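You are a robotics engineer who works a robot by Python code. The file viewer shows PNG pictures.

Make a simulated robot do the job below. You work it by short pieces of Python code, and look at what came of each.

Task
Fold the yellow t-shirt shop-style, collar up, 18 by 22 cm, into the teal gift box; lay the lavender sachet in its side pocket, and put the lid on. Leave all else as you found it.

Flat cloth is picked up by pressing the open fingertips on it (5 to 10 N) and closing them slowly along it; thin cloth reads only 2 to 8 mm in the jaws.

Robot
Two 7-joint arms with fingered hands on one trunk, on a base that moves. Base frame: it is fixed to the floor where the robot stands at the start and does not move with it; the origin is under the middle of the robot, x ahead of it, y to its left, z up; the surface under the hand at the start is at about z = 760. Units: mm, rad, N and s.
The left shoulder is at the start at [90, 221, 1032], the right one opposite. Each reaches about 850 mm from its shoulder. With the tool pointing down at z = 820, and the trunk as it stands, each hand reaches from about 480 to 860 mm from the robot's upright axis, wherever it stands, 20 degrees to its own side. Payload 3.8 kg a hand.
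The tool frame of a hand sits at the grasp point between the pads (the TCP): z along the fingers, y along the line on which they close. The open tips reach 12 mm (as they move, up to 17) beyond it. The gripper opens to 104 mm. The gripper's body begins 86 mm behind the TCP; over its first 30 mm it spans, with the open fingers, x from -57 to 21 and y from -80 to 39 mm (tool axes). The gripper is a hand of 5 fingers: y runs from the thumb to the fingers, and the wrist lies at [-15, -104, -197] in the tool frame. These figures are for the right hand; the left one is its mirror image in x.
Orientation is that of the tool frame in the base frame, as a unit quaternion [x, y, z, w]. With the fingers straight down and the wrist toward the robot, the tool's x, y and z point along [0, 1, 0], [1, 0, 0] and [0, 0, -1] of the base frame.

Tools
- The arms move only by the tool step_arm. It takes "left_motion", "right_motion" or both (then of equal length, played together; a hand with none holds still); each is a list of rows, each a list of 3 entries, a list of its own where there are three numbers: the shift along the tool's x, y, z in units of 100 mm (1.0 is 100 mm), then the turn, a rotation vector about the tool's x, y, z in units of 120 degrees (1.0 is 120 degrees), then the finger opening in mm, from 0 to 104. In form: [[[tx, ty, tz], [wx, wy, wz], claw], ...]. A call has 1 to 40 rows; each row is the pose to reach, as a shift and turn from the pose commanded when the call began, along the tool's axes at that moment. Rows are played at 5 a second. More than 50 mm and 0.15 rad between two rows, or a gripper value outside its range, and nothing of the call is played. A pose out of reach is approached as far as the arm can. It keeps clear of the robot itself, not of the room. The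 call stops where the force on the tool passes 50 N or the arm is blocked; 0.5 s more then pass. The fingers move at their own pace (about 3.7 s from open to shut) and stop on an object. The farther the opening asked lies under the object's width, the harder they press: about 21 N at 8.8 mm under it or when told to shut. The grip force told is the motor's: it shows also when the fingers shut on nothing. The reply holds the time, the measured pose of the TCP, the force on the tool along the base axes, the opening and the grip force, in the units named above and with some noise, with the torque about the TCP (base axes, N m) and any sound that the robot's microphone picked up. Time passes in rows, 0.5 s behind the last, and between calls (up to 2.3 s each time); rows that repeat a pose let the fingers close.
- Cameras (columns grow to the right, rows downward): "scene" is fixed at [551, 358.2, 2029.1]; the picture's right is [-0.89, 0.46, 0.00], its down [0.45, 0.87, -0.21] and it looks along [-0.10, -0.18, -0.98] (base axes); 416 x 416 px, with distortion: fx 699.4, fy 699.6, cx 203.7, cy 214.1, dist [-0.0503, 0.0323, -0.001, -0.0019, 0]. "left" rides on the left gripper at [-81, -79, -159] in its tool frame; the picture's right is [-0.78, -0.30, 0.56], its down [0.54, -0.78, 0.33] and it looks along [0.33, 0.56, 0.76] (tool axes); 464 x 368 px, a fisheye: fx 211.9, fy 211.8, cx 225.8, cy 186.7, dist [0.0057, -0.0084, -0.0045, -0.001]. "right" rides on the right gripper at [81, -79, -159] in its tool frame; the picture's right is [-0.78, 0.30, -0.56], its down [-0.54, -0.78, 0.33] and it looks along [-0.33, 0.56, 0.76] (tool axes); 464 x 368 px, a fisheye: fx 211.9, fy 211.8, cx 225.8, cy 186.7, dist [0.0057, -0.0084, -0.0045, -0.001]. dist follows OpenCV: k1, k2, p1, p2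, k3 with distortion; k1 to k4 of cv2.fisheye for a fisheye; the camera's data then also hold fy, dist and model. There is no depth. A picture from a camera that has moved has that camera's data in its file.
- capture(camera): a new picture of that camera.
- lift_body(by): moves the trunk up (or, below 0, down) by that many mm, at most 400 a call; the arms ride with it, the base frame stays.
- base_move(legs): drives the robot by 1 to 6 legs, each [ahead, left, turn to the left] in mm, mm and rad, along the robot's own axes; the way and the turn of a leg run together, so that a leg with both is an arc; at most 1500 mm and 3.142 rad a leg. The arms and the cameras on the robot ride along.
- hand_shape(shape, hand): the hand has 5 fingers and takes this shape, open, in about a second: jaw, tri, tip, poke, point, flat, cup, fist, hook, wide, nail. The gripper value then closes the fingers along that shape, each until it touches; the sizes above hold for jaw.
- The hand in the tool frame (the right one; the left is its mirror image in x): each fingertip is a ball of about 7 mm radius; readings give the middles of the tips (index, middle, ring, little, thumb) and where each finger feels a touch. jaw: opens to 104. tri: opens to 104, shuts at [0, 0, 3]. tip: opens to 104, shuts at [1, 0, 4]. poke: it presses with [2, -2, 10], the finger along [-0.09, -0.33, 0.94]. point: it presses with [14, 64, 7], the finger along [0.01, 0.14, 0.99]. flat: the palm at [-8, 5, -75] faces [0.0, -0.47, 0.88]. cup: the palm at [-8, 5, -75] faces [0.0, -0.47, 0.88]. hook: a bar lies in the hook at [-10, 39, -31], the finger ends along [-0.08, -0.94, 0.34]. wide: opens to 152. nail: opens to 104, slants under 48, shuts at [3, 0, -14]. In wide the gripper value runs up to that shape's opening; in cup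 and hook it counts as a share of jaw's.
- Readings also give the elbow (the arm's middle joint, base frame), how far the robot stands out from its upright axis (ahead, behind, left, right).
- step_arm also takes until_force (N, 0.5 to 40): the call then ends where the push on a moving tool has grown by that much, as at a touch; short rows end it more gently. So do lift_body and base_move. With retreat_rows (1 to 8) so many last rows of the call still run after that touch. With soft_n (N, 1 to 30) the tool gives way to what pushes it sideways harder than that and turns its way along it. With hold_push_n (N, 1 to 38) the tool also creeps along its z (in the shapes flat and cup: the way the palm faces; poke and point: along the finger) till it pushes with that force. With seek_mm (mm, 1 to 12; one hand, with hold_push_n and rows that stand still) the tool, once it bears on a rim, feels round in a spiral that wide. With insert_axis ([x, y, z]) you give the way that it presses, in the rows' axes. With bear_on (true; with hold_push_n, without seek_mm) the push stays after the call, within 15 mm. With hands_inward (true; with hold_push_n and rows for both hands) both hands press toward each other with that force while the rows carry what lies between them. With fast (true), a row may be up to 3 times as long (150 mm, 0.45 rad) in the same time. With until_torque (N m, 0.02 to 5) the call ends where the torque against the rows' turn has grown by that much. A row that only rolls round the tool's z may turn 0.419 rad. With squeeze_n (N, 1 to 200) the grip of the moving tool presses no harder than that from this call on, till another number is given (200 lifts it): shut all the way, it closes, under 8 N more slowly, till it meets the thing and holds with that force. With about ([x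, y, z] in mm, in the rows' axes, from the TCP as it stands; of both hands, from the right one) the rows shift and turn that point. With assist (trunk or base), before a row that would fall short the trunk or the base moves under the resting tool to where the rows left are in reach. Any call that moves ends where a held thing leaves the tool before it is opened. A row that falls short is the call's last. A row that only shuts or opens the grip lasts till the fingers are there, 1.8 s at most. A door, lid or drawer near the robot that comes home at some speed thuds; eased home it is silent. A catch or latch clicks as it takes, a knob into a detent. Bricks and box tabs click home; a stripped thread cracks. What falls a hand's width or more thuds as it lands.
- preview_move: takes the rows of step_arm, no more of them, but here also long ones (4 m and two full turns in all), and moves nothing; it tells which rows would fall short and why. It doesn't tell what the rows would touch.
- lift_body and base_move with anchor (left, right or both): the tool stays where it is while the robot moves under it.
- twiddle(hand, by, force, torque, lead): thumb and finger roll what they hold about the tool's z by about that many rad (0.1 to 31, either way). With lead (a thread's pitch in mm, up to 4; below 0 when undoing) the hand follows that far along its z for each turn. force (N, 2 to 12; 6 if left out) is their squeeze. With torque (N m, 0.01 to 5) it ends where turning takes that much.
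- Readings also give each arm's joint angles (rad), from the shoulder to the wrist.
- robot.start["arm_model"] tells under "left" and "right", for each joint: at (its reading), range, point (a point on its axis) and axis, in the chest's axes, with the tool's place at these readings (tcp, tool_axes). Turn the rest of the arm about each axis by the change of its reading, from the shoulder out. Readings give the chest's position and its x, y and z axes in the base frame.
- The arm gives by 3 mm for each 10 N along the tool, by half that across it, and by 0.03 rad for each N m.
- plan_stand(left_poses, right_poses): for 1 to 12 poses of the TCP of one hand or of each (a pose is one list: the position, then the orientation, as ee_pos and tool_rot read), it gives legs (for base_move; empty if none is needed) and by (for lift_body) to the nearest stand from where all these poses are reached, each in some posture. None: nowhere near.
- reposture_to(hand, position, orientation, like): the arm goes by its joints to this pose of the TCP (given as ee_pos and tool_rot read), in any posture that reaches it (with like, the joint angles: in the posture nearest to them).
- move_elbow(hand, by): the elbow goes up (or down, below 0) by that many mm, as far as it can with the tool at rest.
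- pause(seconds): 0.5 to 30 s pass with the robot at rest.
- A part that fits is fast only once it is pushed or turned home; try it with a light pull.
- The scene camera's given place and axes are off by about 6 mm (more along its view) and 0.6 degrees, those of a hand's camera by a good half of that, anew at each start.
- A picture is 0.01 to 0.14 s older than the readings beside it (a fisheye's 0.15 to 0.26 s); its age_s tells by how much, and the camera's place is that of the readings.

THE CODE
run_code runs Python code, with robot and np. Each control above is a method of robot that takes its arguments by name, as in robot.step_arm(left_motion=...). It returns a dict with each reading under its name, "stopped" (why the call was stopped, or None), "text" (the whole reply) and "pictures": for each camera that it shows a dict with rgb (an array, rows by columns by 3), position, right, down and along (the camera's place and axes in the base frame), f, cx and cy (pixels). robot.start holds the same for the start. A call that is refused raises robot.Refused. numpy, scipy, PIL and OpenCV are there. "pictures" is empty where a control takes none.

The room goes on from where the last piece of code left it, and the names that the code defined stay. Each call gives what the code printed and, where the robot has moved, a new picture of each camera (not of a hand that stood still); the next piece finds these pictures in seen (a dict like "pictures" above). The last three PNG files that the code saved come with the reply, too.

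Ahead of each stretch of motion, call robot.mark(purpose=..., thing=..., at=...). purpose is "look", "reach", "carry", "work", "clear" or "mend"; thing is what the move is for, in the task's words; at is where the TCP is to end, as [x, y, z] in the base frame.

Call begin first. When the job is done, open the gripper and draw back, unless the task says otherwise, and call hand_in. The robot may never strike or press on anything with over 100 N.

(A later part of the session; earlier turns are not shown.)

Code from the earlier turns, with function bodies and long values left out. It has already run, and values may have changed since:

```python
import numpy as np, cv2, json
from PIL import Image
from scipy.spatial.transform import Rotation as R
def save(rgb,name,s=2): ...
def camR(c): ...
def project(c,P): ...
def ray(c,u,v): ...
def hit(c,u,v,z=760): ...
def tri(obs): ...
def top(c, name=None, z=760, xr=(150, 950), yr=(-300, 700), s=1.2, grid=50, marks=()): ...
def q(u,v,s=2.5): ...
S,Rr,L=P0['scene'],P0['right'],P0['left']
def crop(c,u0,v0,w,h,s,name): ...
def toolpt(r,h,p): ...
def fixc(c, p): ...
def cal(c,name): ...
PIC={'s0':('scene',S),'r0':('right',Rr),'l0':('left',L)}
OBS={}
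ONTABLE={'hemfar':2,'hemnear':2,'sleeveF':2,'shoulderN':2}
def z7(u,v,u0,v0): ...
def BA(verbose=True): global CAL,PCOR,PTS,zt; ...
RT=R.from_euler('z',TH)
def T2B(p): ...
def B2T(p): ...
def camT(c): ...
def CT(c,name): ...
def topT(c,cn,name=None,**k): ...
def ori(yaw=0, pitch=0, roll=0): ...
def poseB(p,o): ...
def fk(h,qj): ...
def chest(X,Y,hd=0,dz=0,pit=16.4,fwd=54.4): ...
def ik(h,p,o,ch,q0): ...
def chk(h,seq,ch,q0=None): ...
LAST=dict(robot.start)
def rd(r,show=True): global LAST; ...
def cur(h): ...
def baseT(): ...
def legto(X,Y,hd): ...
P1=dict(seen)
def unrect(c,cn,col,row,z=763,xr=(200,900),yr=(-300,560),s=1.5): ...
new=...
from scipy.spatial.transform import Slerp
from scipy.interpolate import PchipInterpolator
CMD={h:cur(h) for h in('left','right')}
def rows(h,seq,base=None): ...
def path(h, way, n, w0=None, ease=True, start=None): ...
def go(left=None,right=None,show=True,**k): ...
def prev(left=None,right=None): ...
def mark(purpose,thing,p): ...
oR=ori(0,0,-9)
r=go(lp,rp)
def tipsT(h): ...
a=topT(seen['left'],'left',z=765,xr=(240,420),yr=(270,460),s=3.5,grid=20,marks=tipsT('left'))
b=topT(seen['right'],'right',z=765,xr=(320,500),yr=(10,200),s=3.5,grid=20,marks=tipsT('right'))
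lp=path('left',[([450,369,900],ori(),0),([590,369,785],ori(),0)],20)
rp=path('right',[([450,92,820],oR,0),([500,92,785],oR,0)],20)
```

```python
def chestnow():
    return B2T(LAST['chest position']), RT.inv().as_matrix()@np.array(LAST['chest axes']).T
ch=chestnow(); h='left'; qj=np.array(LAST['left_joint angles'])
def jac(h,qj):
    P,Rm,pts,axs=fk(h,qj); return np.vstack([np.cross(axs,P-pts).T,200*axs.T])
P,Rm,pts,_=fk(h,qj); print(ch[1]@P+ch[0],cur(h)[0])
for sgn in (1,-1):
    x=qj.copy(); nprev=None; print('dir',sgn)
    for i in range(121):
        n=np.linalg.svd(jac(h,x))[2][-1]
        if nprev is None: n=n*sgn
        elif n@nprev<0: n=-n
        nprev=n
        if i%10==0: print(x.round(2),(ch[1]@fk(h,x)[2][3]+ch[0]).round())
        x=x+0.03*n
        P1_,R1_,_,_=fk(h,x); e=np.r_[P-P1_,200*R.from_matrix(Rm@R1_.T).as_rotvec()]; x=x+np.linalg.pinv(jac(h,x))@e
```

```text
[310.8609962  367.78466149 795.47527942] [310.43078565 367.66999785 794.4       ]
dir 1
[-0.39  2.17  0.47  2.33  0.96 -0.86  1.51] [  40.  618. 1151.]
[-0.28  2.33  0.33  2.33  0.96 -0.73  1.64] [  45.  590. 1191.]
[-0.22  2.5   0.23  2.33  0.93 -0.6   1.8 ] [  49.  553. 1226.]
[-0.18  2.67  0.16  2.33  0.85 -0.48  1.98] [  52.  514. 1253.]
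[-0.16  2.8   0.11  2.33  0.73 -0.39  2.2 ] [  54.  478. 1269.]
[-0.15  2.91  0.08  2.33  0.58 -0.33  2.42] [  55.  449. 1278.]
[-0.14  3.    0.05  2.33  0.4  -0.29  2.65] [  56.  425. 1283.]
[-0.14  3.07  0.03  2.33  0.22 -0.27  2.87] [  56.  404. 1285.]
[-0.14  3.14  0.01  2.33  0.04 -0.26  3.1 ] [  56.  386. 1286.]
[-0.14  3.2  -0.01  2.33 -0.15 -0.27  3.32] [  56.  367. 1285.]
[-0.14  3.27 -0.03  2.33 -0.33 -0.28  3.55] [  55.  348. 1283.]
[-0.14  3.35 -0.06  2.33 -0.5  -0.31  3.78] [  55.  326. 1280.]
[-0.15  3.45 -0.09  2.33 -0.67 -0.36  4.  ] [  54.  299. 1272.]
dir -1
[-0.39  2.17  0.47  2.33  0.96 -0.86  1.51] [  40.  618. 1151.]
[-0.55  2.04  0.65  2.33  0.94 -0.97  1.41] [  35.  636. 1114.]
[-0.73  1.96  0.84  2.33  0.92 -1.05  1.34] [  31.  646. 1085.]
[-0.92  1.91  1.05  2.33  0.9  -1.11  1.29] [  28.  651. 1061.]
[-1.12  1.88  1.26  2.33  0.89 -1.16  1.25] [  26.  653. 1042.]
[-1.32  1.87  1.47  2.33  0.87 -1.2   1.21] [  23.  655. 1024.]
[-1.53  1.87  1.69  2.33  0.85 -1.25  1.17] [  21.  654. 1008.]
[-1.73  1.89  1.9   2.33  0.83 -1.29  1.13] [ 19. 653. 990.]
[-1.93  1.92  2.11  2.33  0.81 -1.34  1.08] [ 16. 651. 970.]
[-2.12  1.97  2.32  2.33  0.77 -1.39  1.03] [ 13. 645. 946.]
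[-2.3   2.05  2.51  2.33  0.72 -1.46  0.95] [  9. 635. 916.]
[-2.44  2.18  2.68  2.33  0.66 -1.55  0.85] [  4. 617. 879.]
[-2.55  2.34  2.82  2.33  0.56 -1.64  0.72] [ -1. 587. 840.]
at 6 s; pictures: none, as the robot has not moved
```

```python
mark('reach','yellow t-shirt, near sleeve and hem',[311,370,775])
lp=path('left',[([311,371,781],ori(),30)],3); rp=path('right',[([406,93,781],oR,30)],3)
r=go(lp,rp)
r=go([(*CMD['left'],30)]*5,[(*CMD['right'],30)]*5,hold_push_n=7)
print(r['text'])
```

```text
t 7.1 stopped: None
  left [311.9 370.6 780.2] ypr [-0.  -0.1  0.1] F [-0.1 -0.2  0. ] w 30.4 gf 0.0
  right [406.8  92.1 780.3] ypr [-0.   0.1 -9. ] F [0.  0.  0.5] w 30.1 gf 0.0
  > left joints allow a turn about the tool's z of: [0.524, -1.92]
  > right joints allow a turn about the tool's z of: [2.269, -0.873]
t 8.4 stopped: None
  left [311.5 370.1 771.8] ypr [-0.   0.1  0.1] F [-0.9  0.9  9. ] w 31.1 gf 0.1
  right [406.8  92.3 779.1] ypr [ 0.2  0.6 -8.8] F [0.5 0.3 7.7] w 29.4 gf 0.0
  > left joints allow a turn about the tool's z of: [0.698, -1.92]
  > right joints allow a turn about the tool's z of: [2.269, -0.873]
t: 8.4
left_ee_pos: [238.1, 421.1, 771.8]
left_tool_rot: [0.639, 0.769, 0.001, 0.0]
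left_force: [-1.0, 0.7, 9.0]
left_mean force: [0.0, -0.11, 2.49]
left_torque: [-0.02, 0.06, 0.01]
left_gripper_width: 31.1
left_finger_force: 0.1
left_shape: jaw
left_fingertips: [[-6.0, 21.8, 4.4], [11.1, 22.2, 4.3], [27.0, 22.1, -0.4], [43.2, 24.8, -12.0], [-0.3, -23.2, 2.7]]
left_joint angles: [-0.478, 2.175, 0.471, 2.313, 0.86, -0.845, 1.573]
left_elbow: [-64.0, 616.0, 1141.1]
right_ee_pos: [382.9, 165.6, 779.1]
right_tool_rot: [0.636, 0.768, -0.045, 0.062]
right_force: [0.4, 0.4, 7.7]
right_mean force: [0.52, 0.48, 5.15]
right_torque: [0.11, -0.18, 0.01]
right_gripper_width: 29.4
right_finger_force: 0.0
right_shape: jaw
right_fingertips: [[6.6, 22.2, 3.4], [-10.7, 22.1, 4.0], [-27.0, 23.1, 0.3], [-43.5, 23.4, -11.4], [-0.4, -22.9, 2.9]]
right_joint angles: [1.67, 0.574, -1.522, 1.812, -2.402, 1.471, -1.922]
right_elbow: [197.1, -158.2, 983.8]
left joints allow a turn about the tool's z of: [0.698, -1.92]
right joints allow a turn about the tool's z of: [2.269, -0.873]
trunk travel left (down, up): [-125.0, 331.0]
robot x, y, heading: [-208.8, 127.3, 0.179]
stands out: [650.0, 380.0, 530.0, 420.0]
chest position: [-159.0, 136.6, 1042.9]
chest axes: [[0.9435, 0.1754, -0.2813], [-0.1827, 0.9832, 0.0], [0.2766, 0.0514, 0.9596]]
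at 9 s; pictures: scene, right, left
```

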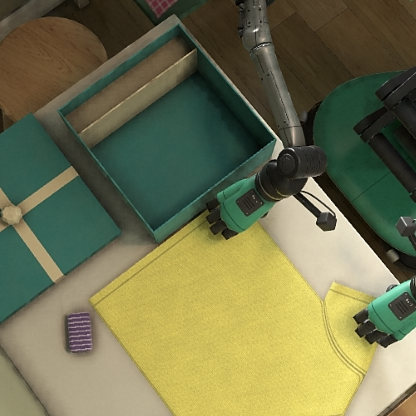

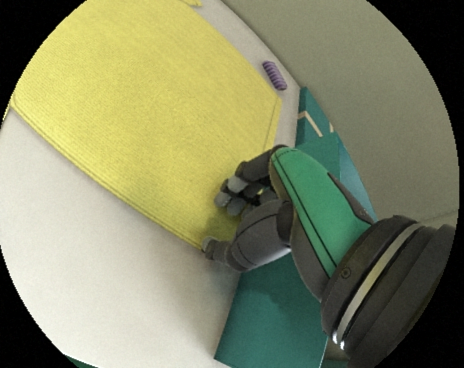

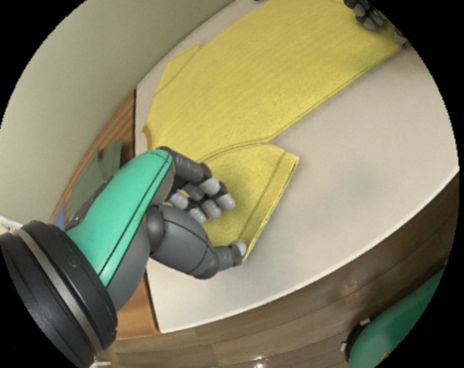

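```python
pl,ol=CMD['left']; pr,orr=CMD['right']
ws=[30,30,26,22,18,14,10,6,0,0,0]
rp=[(pr,R.from_euler('y',-(1 if i==0 else 2),degrees=True)*orr,w) for i,w in enumerate(ws)]
mark('work','yellow t-shirt, pinch the near side',pl)
r=go([(pl,ol,w) for w in ws],rp,hold_push_n=7)
for h in('left','right'): print(r[h+'_fingertips'],B2T(r[h+'_torque']).round(2))
print([k for k in r if 'touch' in k or 'feel' in k])
def zoom(name='z.png',s=5):
    a=crop(robot.capture(camera='left')['pictures']['left'],160,150,150,140,s,None); b=crop(robot.capture(camera='right')['pictures']['right'],150,150,150,140,s,None)
    Image.fromarray(np.hstack([a,b])).save(name)
zoom()
```

```text
t 12.8 stopped: None
  left [312.  369.3 770.9] ypr [-0.   0.4  0. ] F [0.  1.7 9. ] w 6.3 gf 21.5
  right [406.9  90.7 778.6] ypr [-0.2  2.2 -8.9] F [ 0.6 -1.8  8.4] w 5.9 gf 21.1
  > left joints allow a turn about the tool's z of: [0.698, -1.92]
  > right joints allow a turn about the tool's z of: [2.443, -0.873]
[[-5.4, 10.9, 3.4], [9.7, 7.0, 1.4], [26.8, 6.0, 0.2], [44.1, 8.0, -12.0], [-1.0, -2.7, -0.4]] [-0.02 -0.12  0.03]
[[8.2, 10.8, 3.7], [-11.1, 7.4, 1.9], [-27.3, 5.6, 0.3], [-42.6, 7.8, -12.1], [0.9, -2.2, 0.3]] [ 0.06 -0.12 -0.01]
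[]
at 13 s; pictures: scene, right, left, z.png
```

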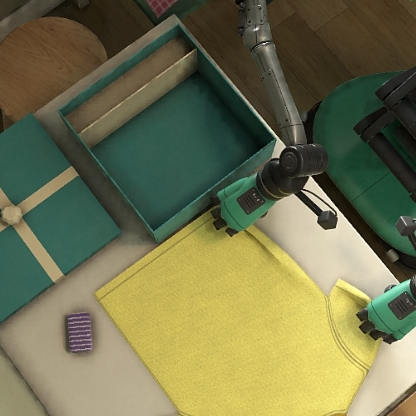

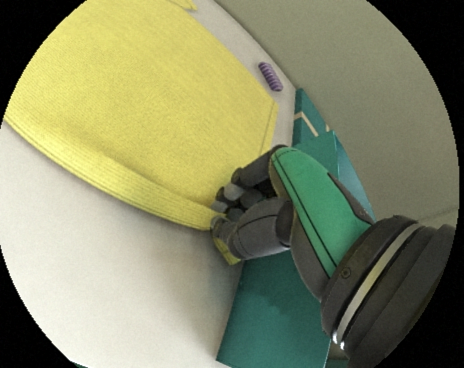

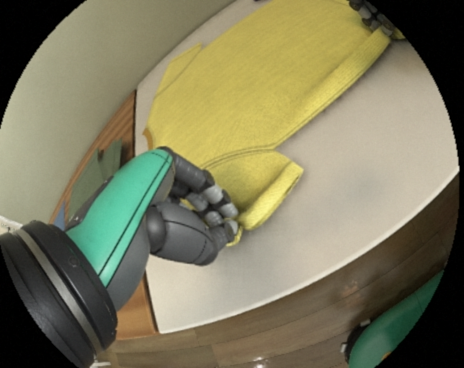

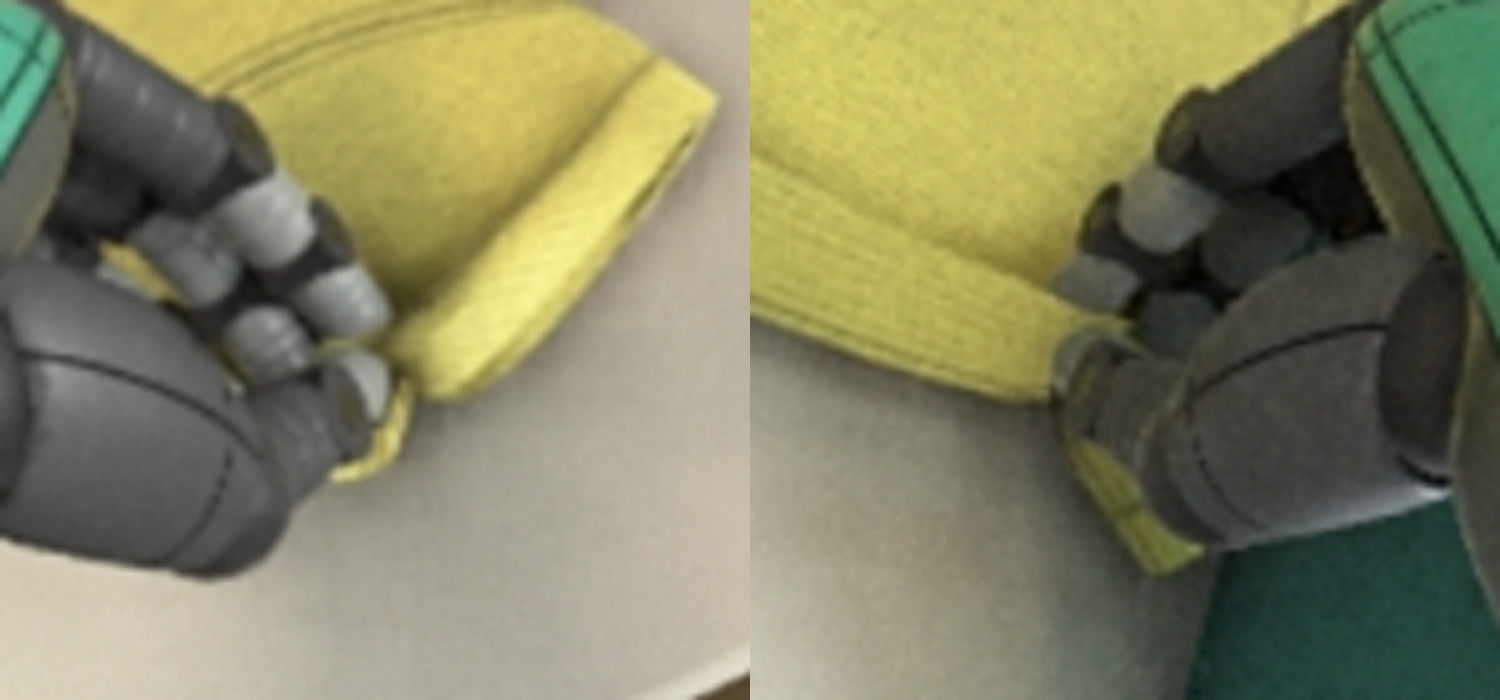

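```python
topT(seen['scene'],'scene','t1.png',z=765,xr=(250,830),yr=(0,520),s=1.6)
pl,ol=CMD['left']; pr,orr=CMD['right']
lp=path('left',[([318,369,795],ol,0),([365,369,860],ol,0),([440,369,890],ol,0)],14,w0=0)
rp=path('right',[([409,92,790],orr,0),([420,93,806],orr,0),([440,93,814],orr,0)],14,w0=0)
mark('work','yellow t-shirt, fold the near side in',[440,369,890])
r=go(lp,rp)
topT(robot.capture(camera='scene')['pictures']['scene'],'scene','t2.png',z=765,xr=(250,830),yr=(0,520),s=1.6)
```

```text
t 16.9 stopped: None
  left [440.7 370.8 885.9] ypr [-0.   0.1 -0.1] F [-0.5  0.1 -0.7] w 2.1 gf 21.2
  right [439.6  93.9 809.1] ypr [-0.   1.7 -9. ] F [-0.3  0.2  0. ] w 5.9 gf 21.5
  > left joints allow a turn about the tool's z of: [1.92, -1.047]
  > right joints allow a turn about the tool's z of: [1.92, -0.698]
at 17 s; pictures: scene, right, left, t1.png, t2.png
```

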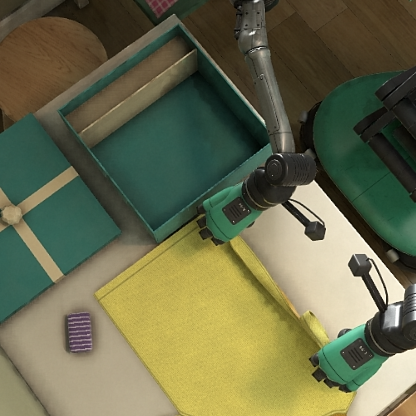

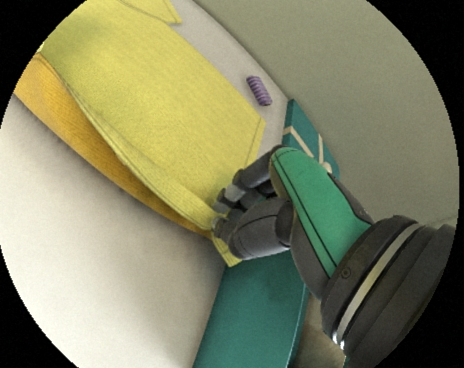

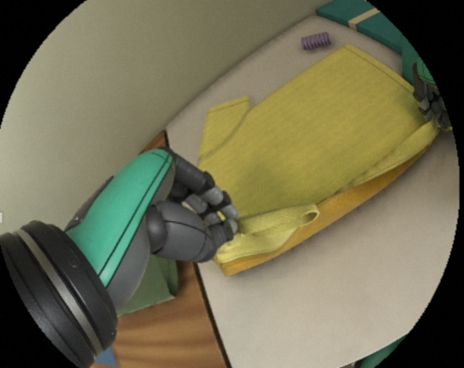

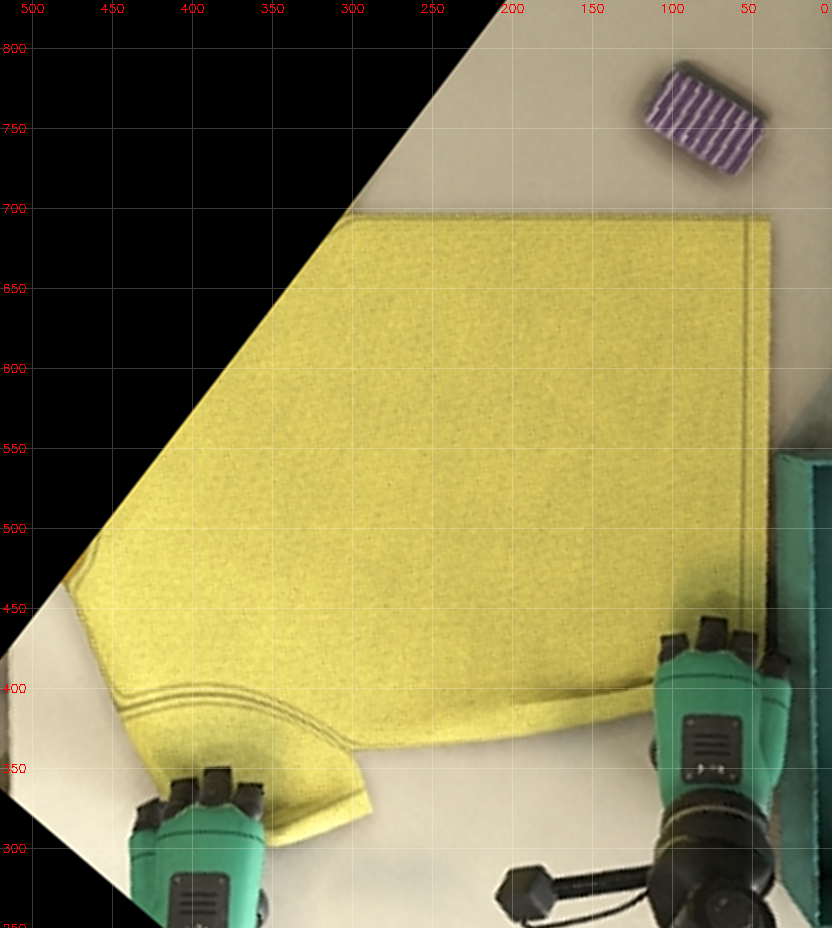

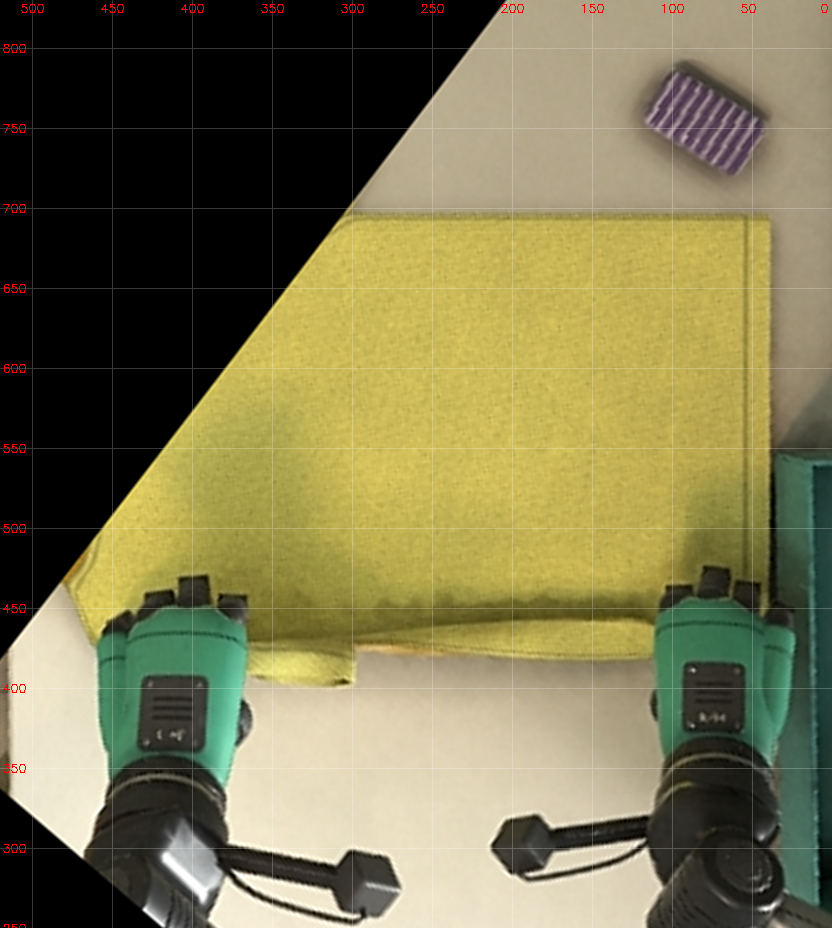

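```python
for h in('left','right'): print(LAST[h+'_fingertips'],LAST[h+'_joint angles'],B2T(LAST[h+'_elbow']).round())
a=crop(seen['left'],190,90,260,200,4,'a.png'); b=crop(seen['right'],0,30,280,250,4,'b.png')
topT(P1['scene'],'scene','t2.png',z=765,xr=(250,830),yr=(0,520),s=1.6)
pl,ol=CMD['left']; pr,orr=CMD['right']
lp=path('left',[([520,369,860],ol,0),([570,369,790],ol,0)],10,w0=0)
rp=path('right',[([465,93,805],orr,0),([480,93,790],orr,0)],10,w0=0)
prev(lp,rp)
```

```text
[[-5.3, 10.3, 3.1], [12.6, 6.8, 3.1], [27.1, 3.3, 0.4], [42.9, 6.2, -12.2], [0.1, -1.2, 1.0]] [-0.501, 2.365, 0.723, 1.812, 1.48, -0.819, 1.028] [  81.  575. 1174.]
[[5.2, 9.6, 3.0], [-12.4, 8.3, 2.5], [-27.3, 5.6, 0.3], [-42.4, 6.4, -12.0], [0.1, -1.9, 0.0]] [1.719, 0.529, -1.492, 1.7, -2.365, 1.457, -1.995] [ 173. -180.  999.]
left hand would fall short: row 10 (row 10: joint 1, 2 at its end (1 is at the shoulder); short by 8.0 mm and 0.0 rad; another posture of the arm reaches the last pose; with assist the robot looks for a place from which the rows are in reach)
left fingertips at the last pose, as now bent (base frame): [[504.0, 465.0, 785.0], [496.0, 481.0, 786.0], [491.0, 495.0, 789.0], [490.0, 511.0, 801.0], [491.0, 467.0, 788.0]]
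right fingertips at the last pose, as now bent (base frame): [[464.0, 186.0, 786.0], [465.0, 169.0, 791.0], [465.0, 154.0, 795.0], [468.0, 142.0, 809.0], [453.0, 179.0, 790.0]]
at 20 s; pictures: scene, a.png, b.png, t2.png
```

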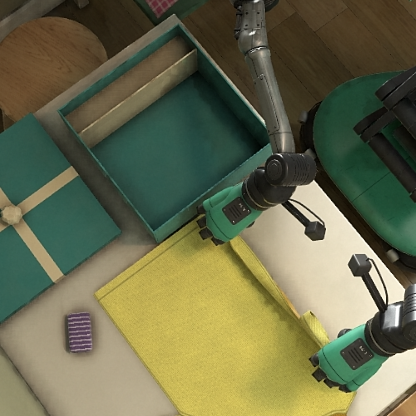

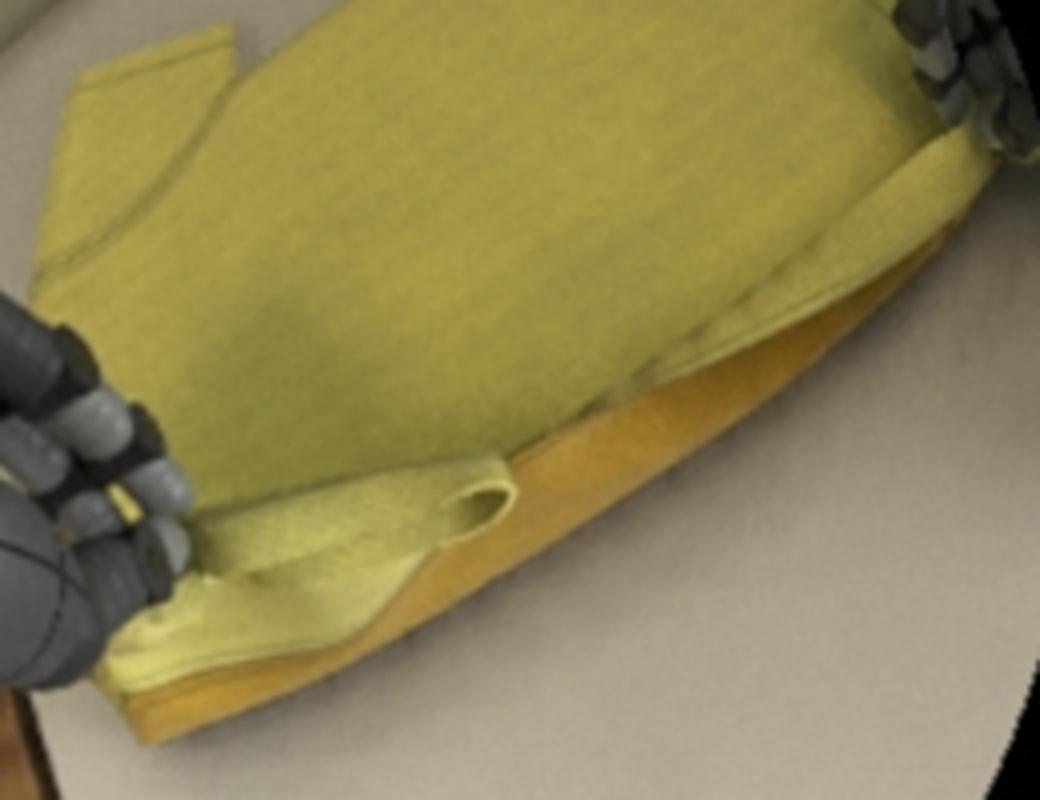

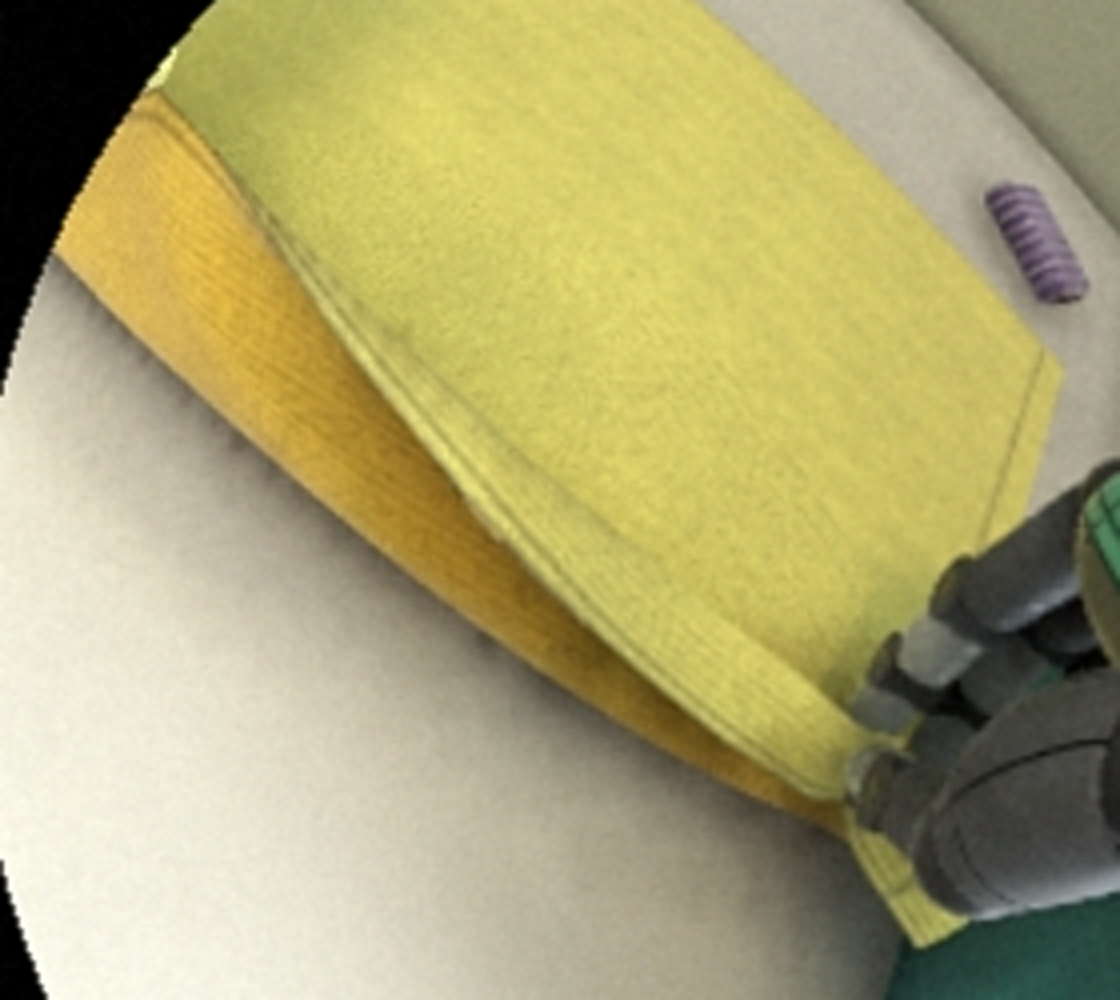

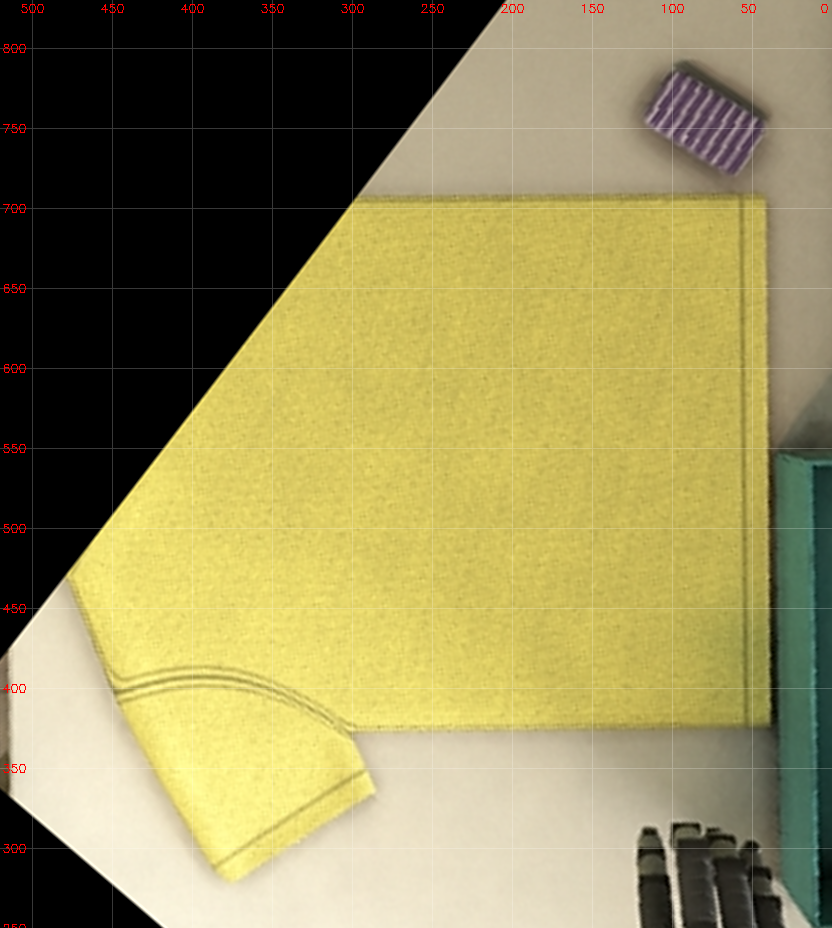

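```python
mark('work','yellow t-shirt, fold the near side in',[555,369,790])
r=rd(robot.base_move(legs=[[135,0,0]],anchor='both')); print(baseT())
for h in('left','right'): CMD[h]=cur(h); print(LAST[h+'_joint angles'],B2T(LAST[h+'_elbow']).round())
pl,ol=CMD['left']; pr,orr=CMD['right']
lp=path('left',[([510,370,855],ol,0),([552,370,795],ol,0)],10,w0=0)
rp=path('right',[([460,94,803],orr,0),([472,94,795],orr,0)],10,w0=0)
pv=prev(lp,rp)
if 'every row is in reach' in pv['text'] and r['stopped'] is None:
    r=go(lp,rp)
    topT(robot.capture(camera='scene')['pictures']['scene'],'scene','t2.png',z=770,xr=(350,830),yr=(0,520),s=2)
```

```text
t 24.1 stopped: None
  left [444.  369.7 884.5] ypr [-0.2 -0.2 -0.1] F [ 0.1 -0.1 -0.1] w 2.1 gf 21.3
  right [443.1  93.3 808.6] ypr [-0.   1.8 -9. ] F [0.2 0.2 0.4] w 5.9 gf 20.7
(np.float64(-46.36026749049649), np.float64(159.44897490485667), np.float64(-0.11487234910593577))
[-0.182, 2.058, 0.576, 2.346, 1.3, -1.014, 1.23] [ 137.  635. 1156.]
[1.693, 0.67, -1.517, 2.21, -2.391, 1.702, -1.719] [ 289. -217.  995.]
every row is in reach
left fingertips at the last pose, as now bent (base frame): [[487.0, 462.0, 792.0], [480.0, 478.0, 793.0], [474.0, 492.0, 796.0], [473.0, 508.0, 808.0], [474.0, 465.0, 795.0]]
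right fingertips at the last pose, as now bent (base frame): [[456.0, 185.0, 791.0], [457.0, 168.0, 796.0], [457.0, 154.0, 800.0], [460.0, 141.0, 814.0], [445.0, 178.0, 795.0]]
t 26.9 stopped: None
  left [551.8 369.9 795.3] ypr [-0.  -0.1  0.2] F [-0.1 -0.5  0.3] w 2.1 gf 21.3
  right [472.3  93.8 795.9] ypr [-0.   1.7 -9. ] F [-0.  -0.1  0. ] w 5.9 gf 20.9
  > left joints allow a turn about the tool's z of: [0.349, -1.222]
  > right joints allow a turn about the tool's z of: [5.061, -1.047]
at 27 s; pictures: scene, right, left, t2.png
```

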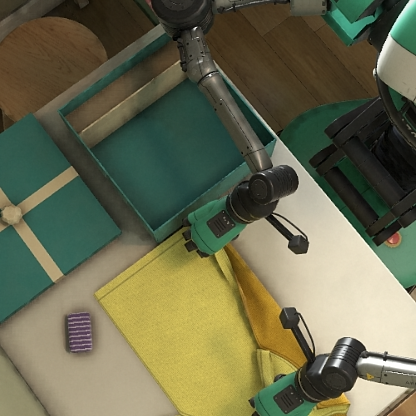

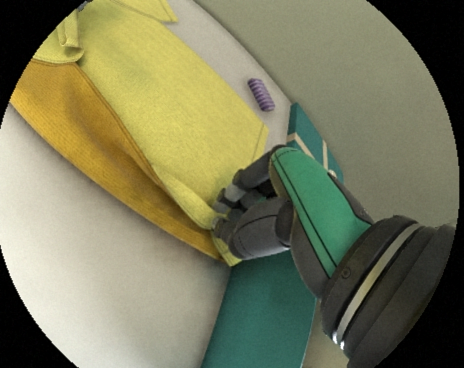

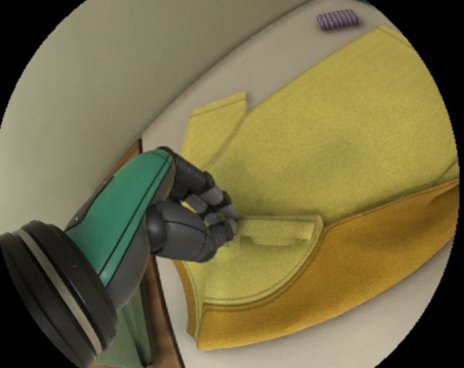

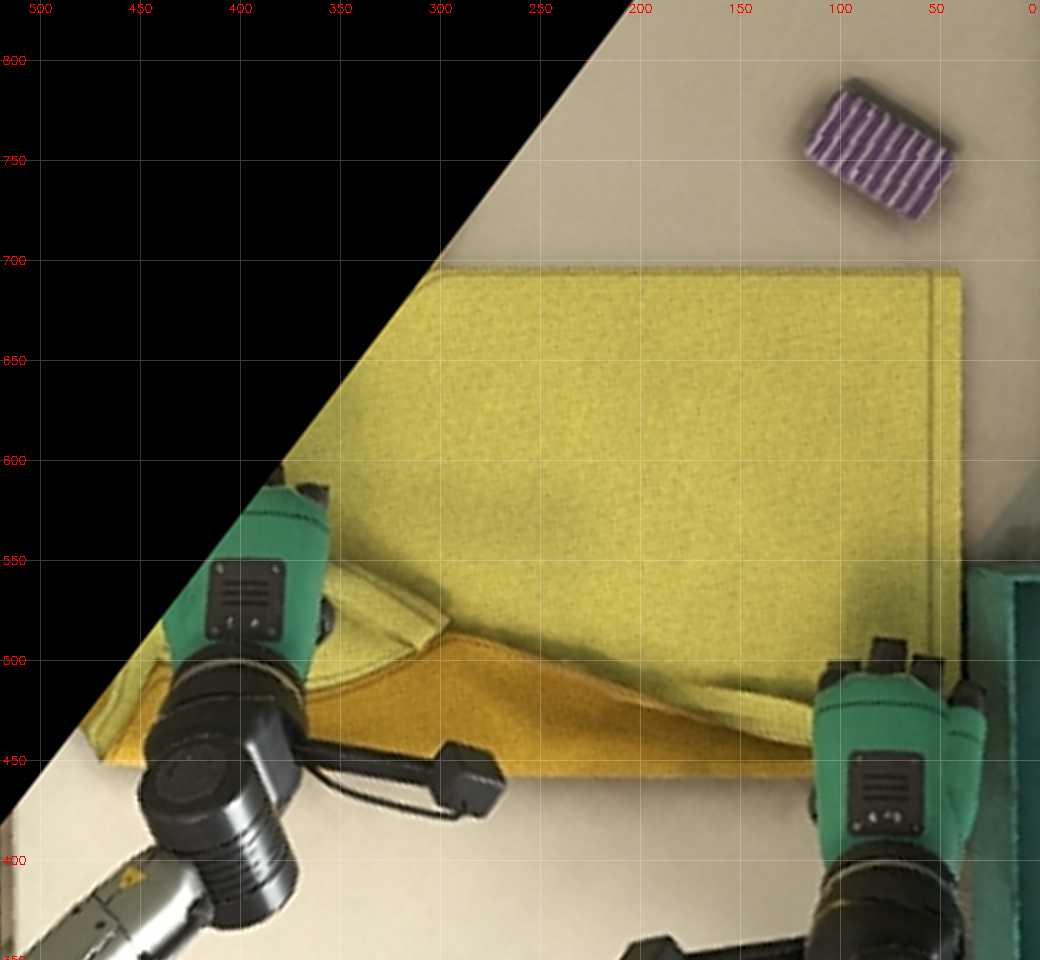

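```python
pl,ol=CMD['left']; pr,orr=CMD['right']
lp=[([549,370,791],ol,0),([545,370,787],ol,0)]; rp=[([472,94,793],orr,0),([471,94,791],orr,0)]
for i in range(1,7):
    lp.append(([545+3.2*i,370,787],ol,6*i)); rp.append(([471+3.2*i,94,791],orr,6*i+2))
lp+=path('left',[([605,368,792],ol,36),([640,368,850],ol,32)],10,w0=36,start=lp[-1][:2])
rp+=path('right',[([525,95,795],orr,38),([560,100,850],ori(0,0,-5),32)],10,w0=38,start=rp[-1][:2])
pv=prev(lp,rp)
if 'every row is in reach' in pv['text']:
    mark('clear','yellow t-shirt, near side',[640,368,850])
    r=go(lp,rp)
    pc={k:robot.capture(camera=k)['pictures'][k] for k in('scene','left','right')}
    topT(pc['scene'],'scene','t2.png',z=770,xr=(350,830),yr=(0,520),s=2)
```

```text
every row is in reach
left fingertips at the last pose, as now bent (base frame): [[573.0, 476.0, 847.0], [566.0, 492.0, 848.0], [561.0, 506.0, 851.0], [560.0, 522.0, 863.0], [561.0, 479.0, 850.0]]
right fingertips at the last pose, as now bent (base frame): [[541.0, 207.0, 846.0], [542.0, 190.0, 849.0], [543.0, 175.0, 853.0], [546.0, 162.0, 866.0], [530.0, 200.0, 850.0]]
t 33.5 stopped: None
  left [639.8 368.1 850.8] ypr [-0.1 -0.   0. ] F [-0.2 -0.1  0.2] w 31.5 gf 0.0
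  right [559.5  99.5 850.4] ypr [-0.1  0.1 -4.8] F [0.2 0.1 0.3] w 33.2 gf 0.1
  > left joints allow a turn about the tool's z of: [1.222, -0.698]
  > right joints allow a turn about the tool's z of: [2.094, -0.698]
at 34 s; pictures: scene, right, left, t2.png
```

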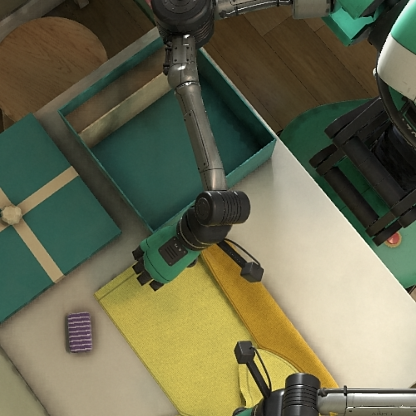

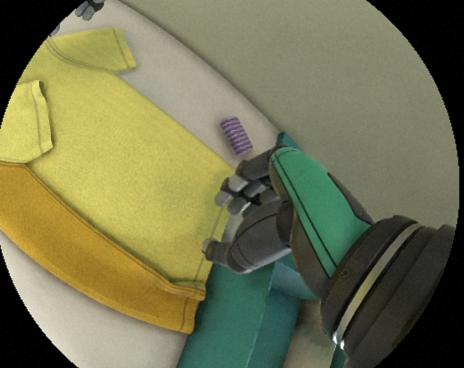

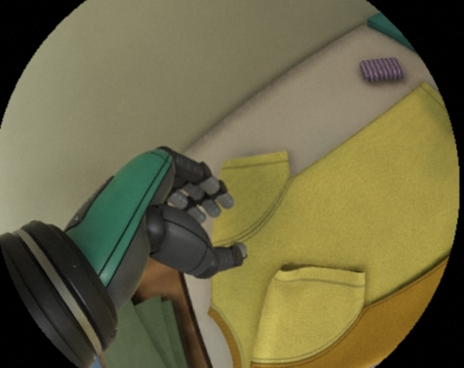

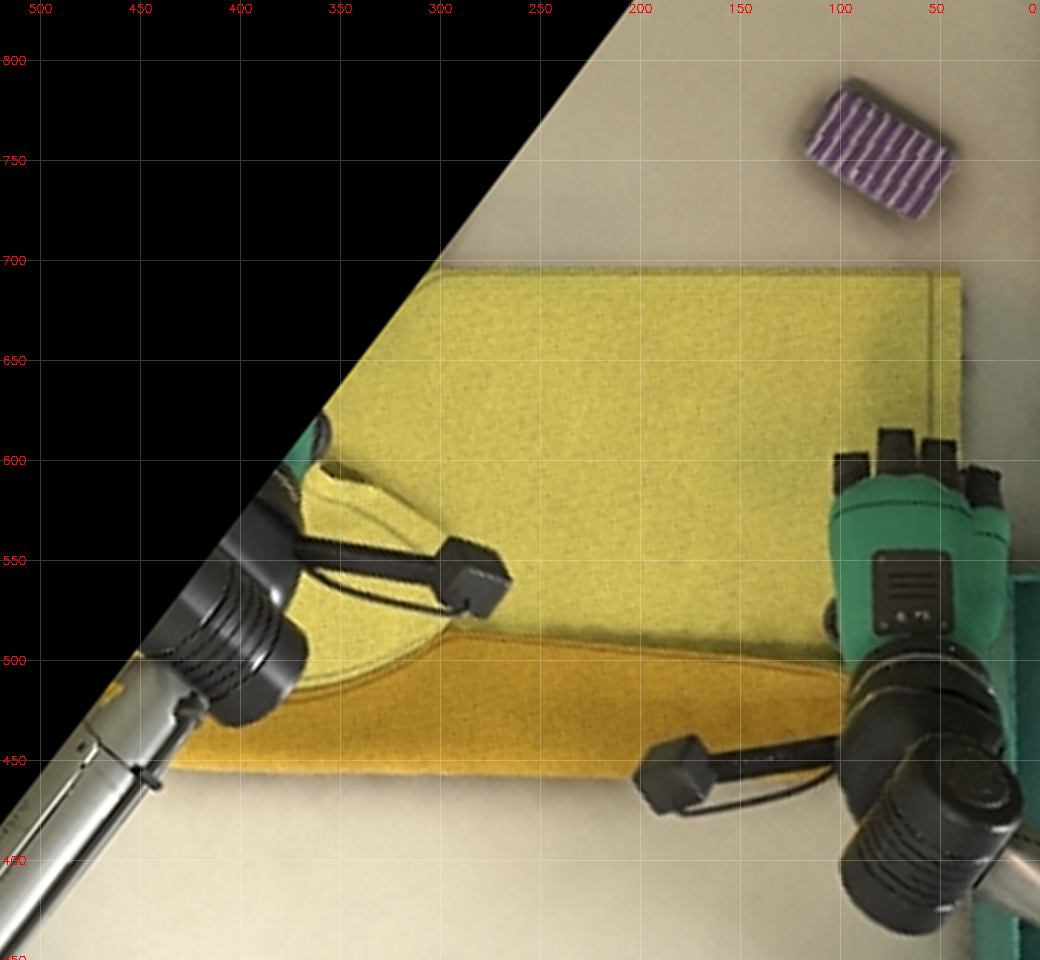

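```python
P2=pc
topT(pc['left'],'left','t1.png',z=766,xr=(400,880),yr=(150,520),s=2.2,grid=20)
topT(pc['right'],'right','t2.png',z=766,xr=(400,880),yr=(0,400),s=2.2,grid=20)
crop(pc['right'],90,230,150,120,6,'c1.png')
for h in('left','right'): print(LAST[h+'_joint angles'],B2T(LAST[h+'_elbow']).round())
lp=path('left',[([730,369,835],ori(),30),([752,369,790],ori(),30)],10)
rp=path('right',[([650,90,835],ori(),30),([668,85,790],ori(),30)],10)
prev(lp,rp)
```

```text
[-0.77, 2.457, 0.873, 1.531, 1.471, -0.792, 0.925] [ 265.  551. 1136.]
[1.765, 0.567, -1.426, 1.77, -2.255, 1.499, -1.988] [ 306. -191. 1014.]
left hand would fall short: row 5, 6, 7, 8, 9, 10 (row 5: joint 1, 2 at its end (1 is at the shoulder); short by 6.0 mm and 0.0 rad; another posture of the arm reaches the last pose; with assist the robot looks for a place from which the rows are in reach)
left fingertips at the last pose, as now bent (base frame): [[695.0, 499.0, 787.0], [692.0, 516.0, 787.0], [690.0, 532.0, 791.0], [689.0, 548.0, 803.0], [648.0, 496.0, 788.0]]
right fingertips at the last pose, as now bent (base frame): [[663.0, 216.0, 786.0], [666.0, 199.0, 786.0], [670.0, 183.0, 790.0], [675.0, 168.0, 803.0], [618.0, 201.0, 787.0]]
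at 34 s; pictures: scene, t1.png, t2.png, c1.png
```

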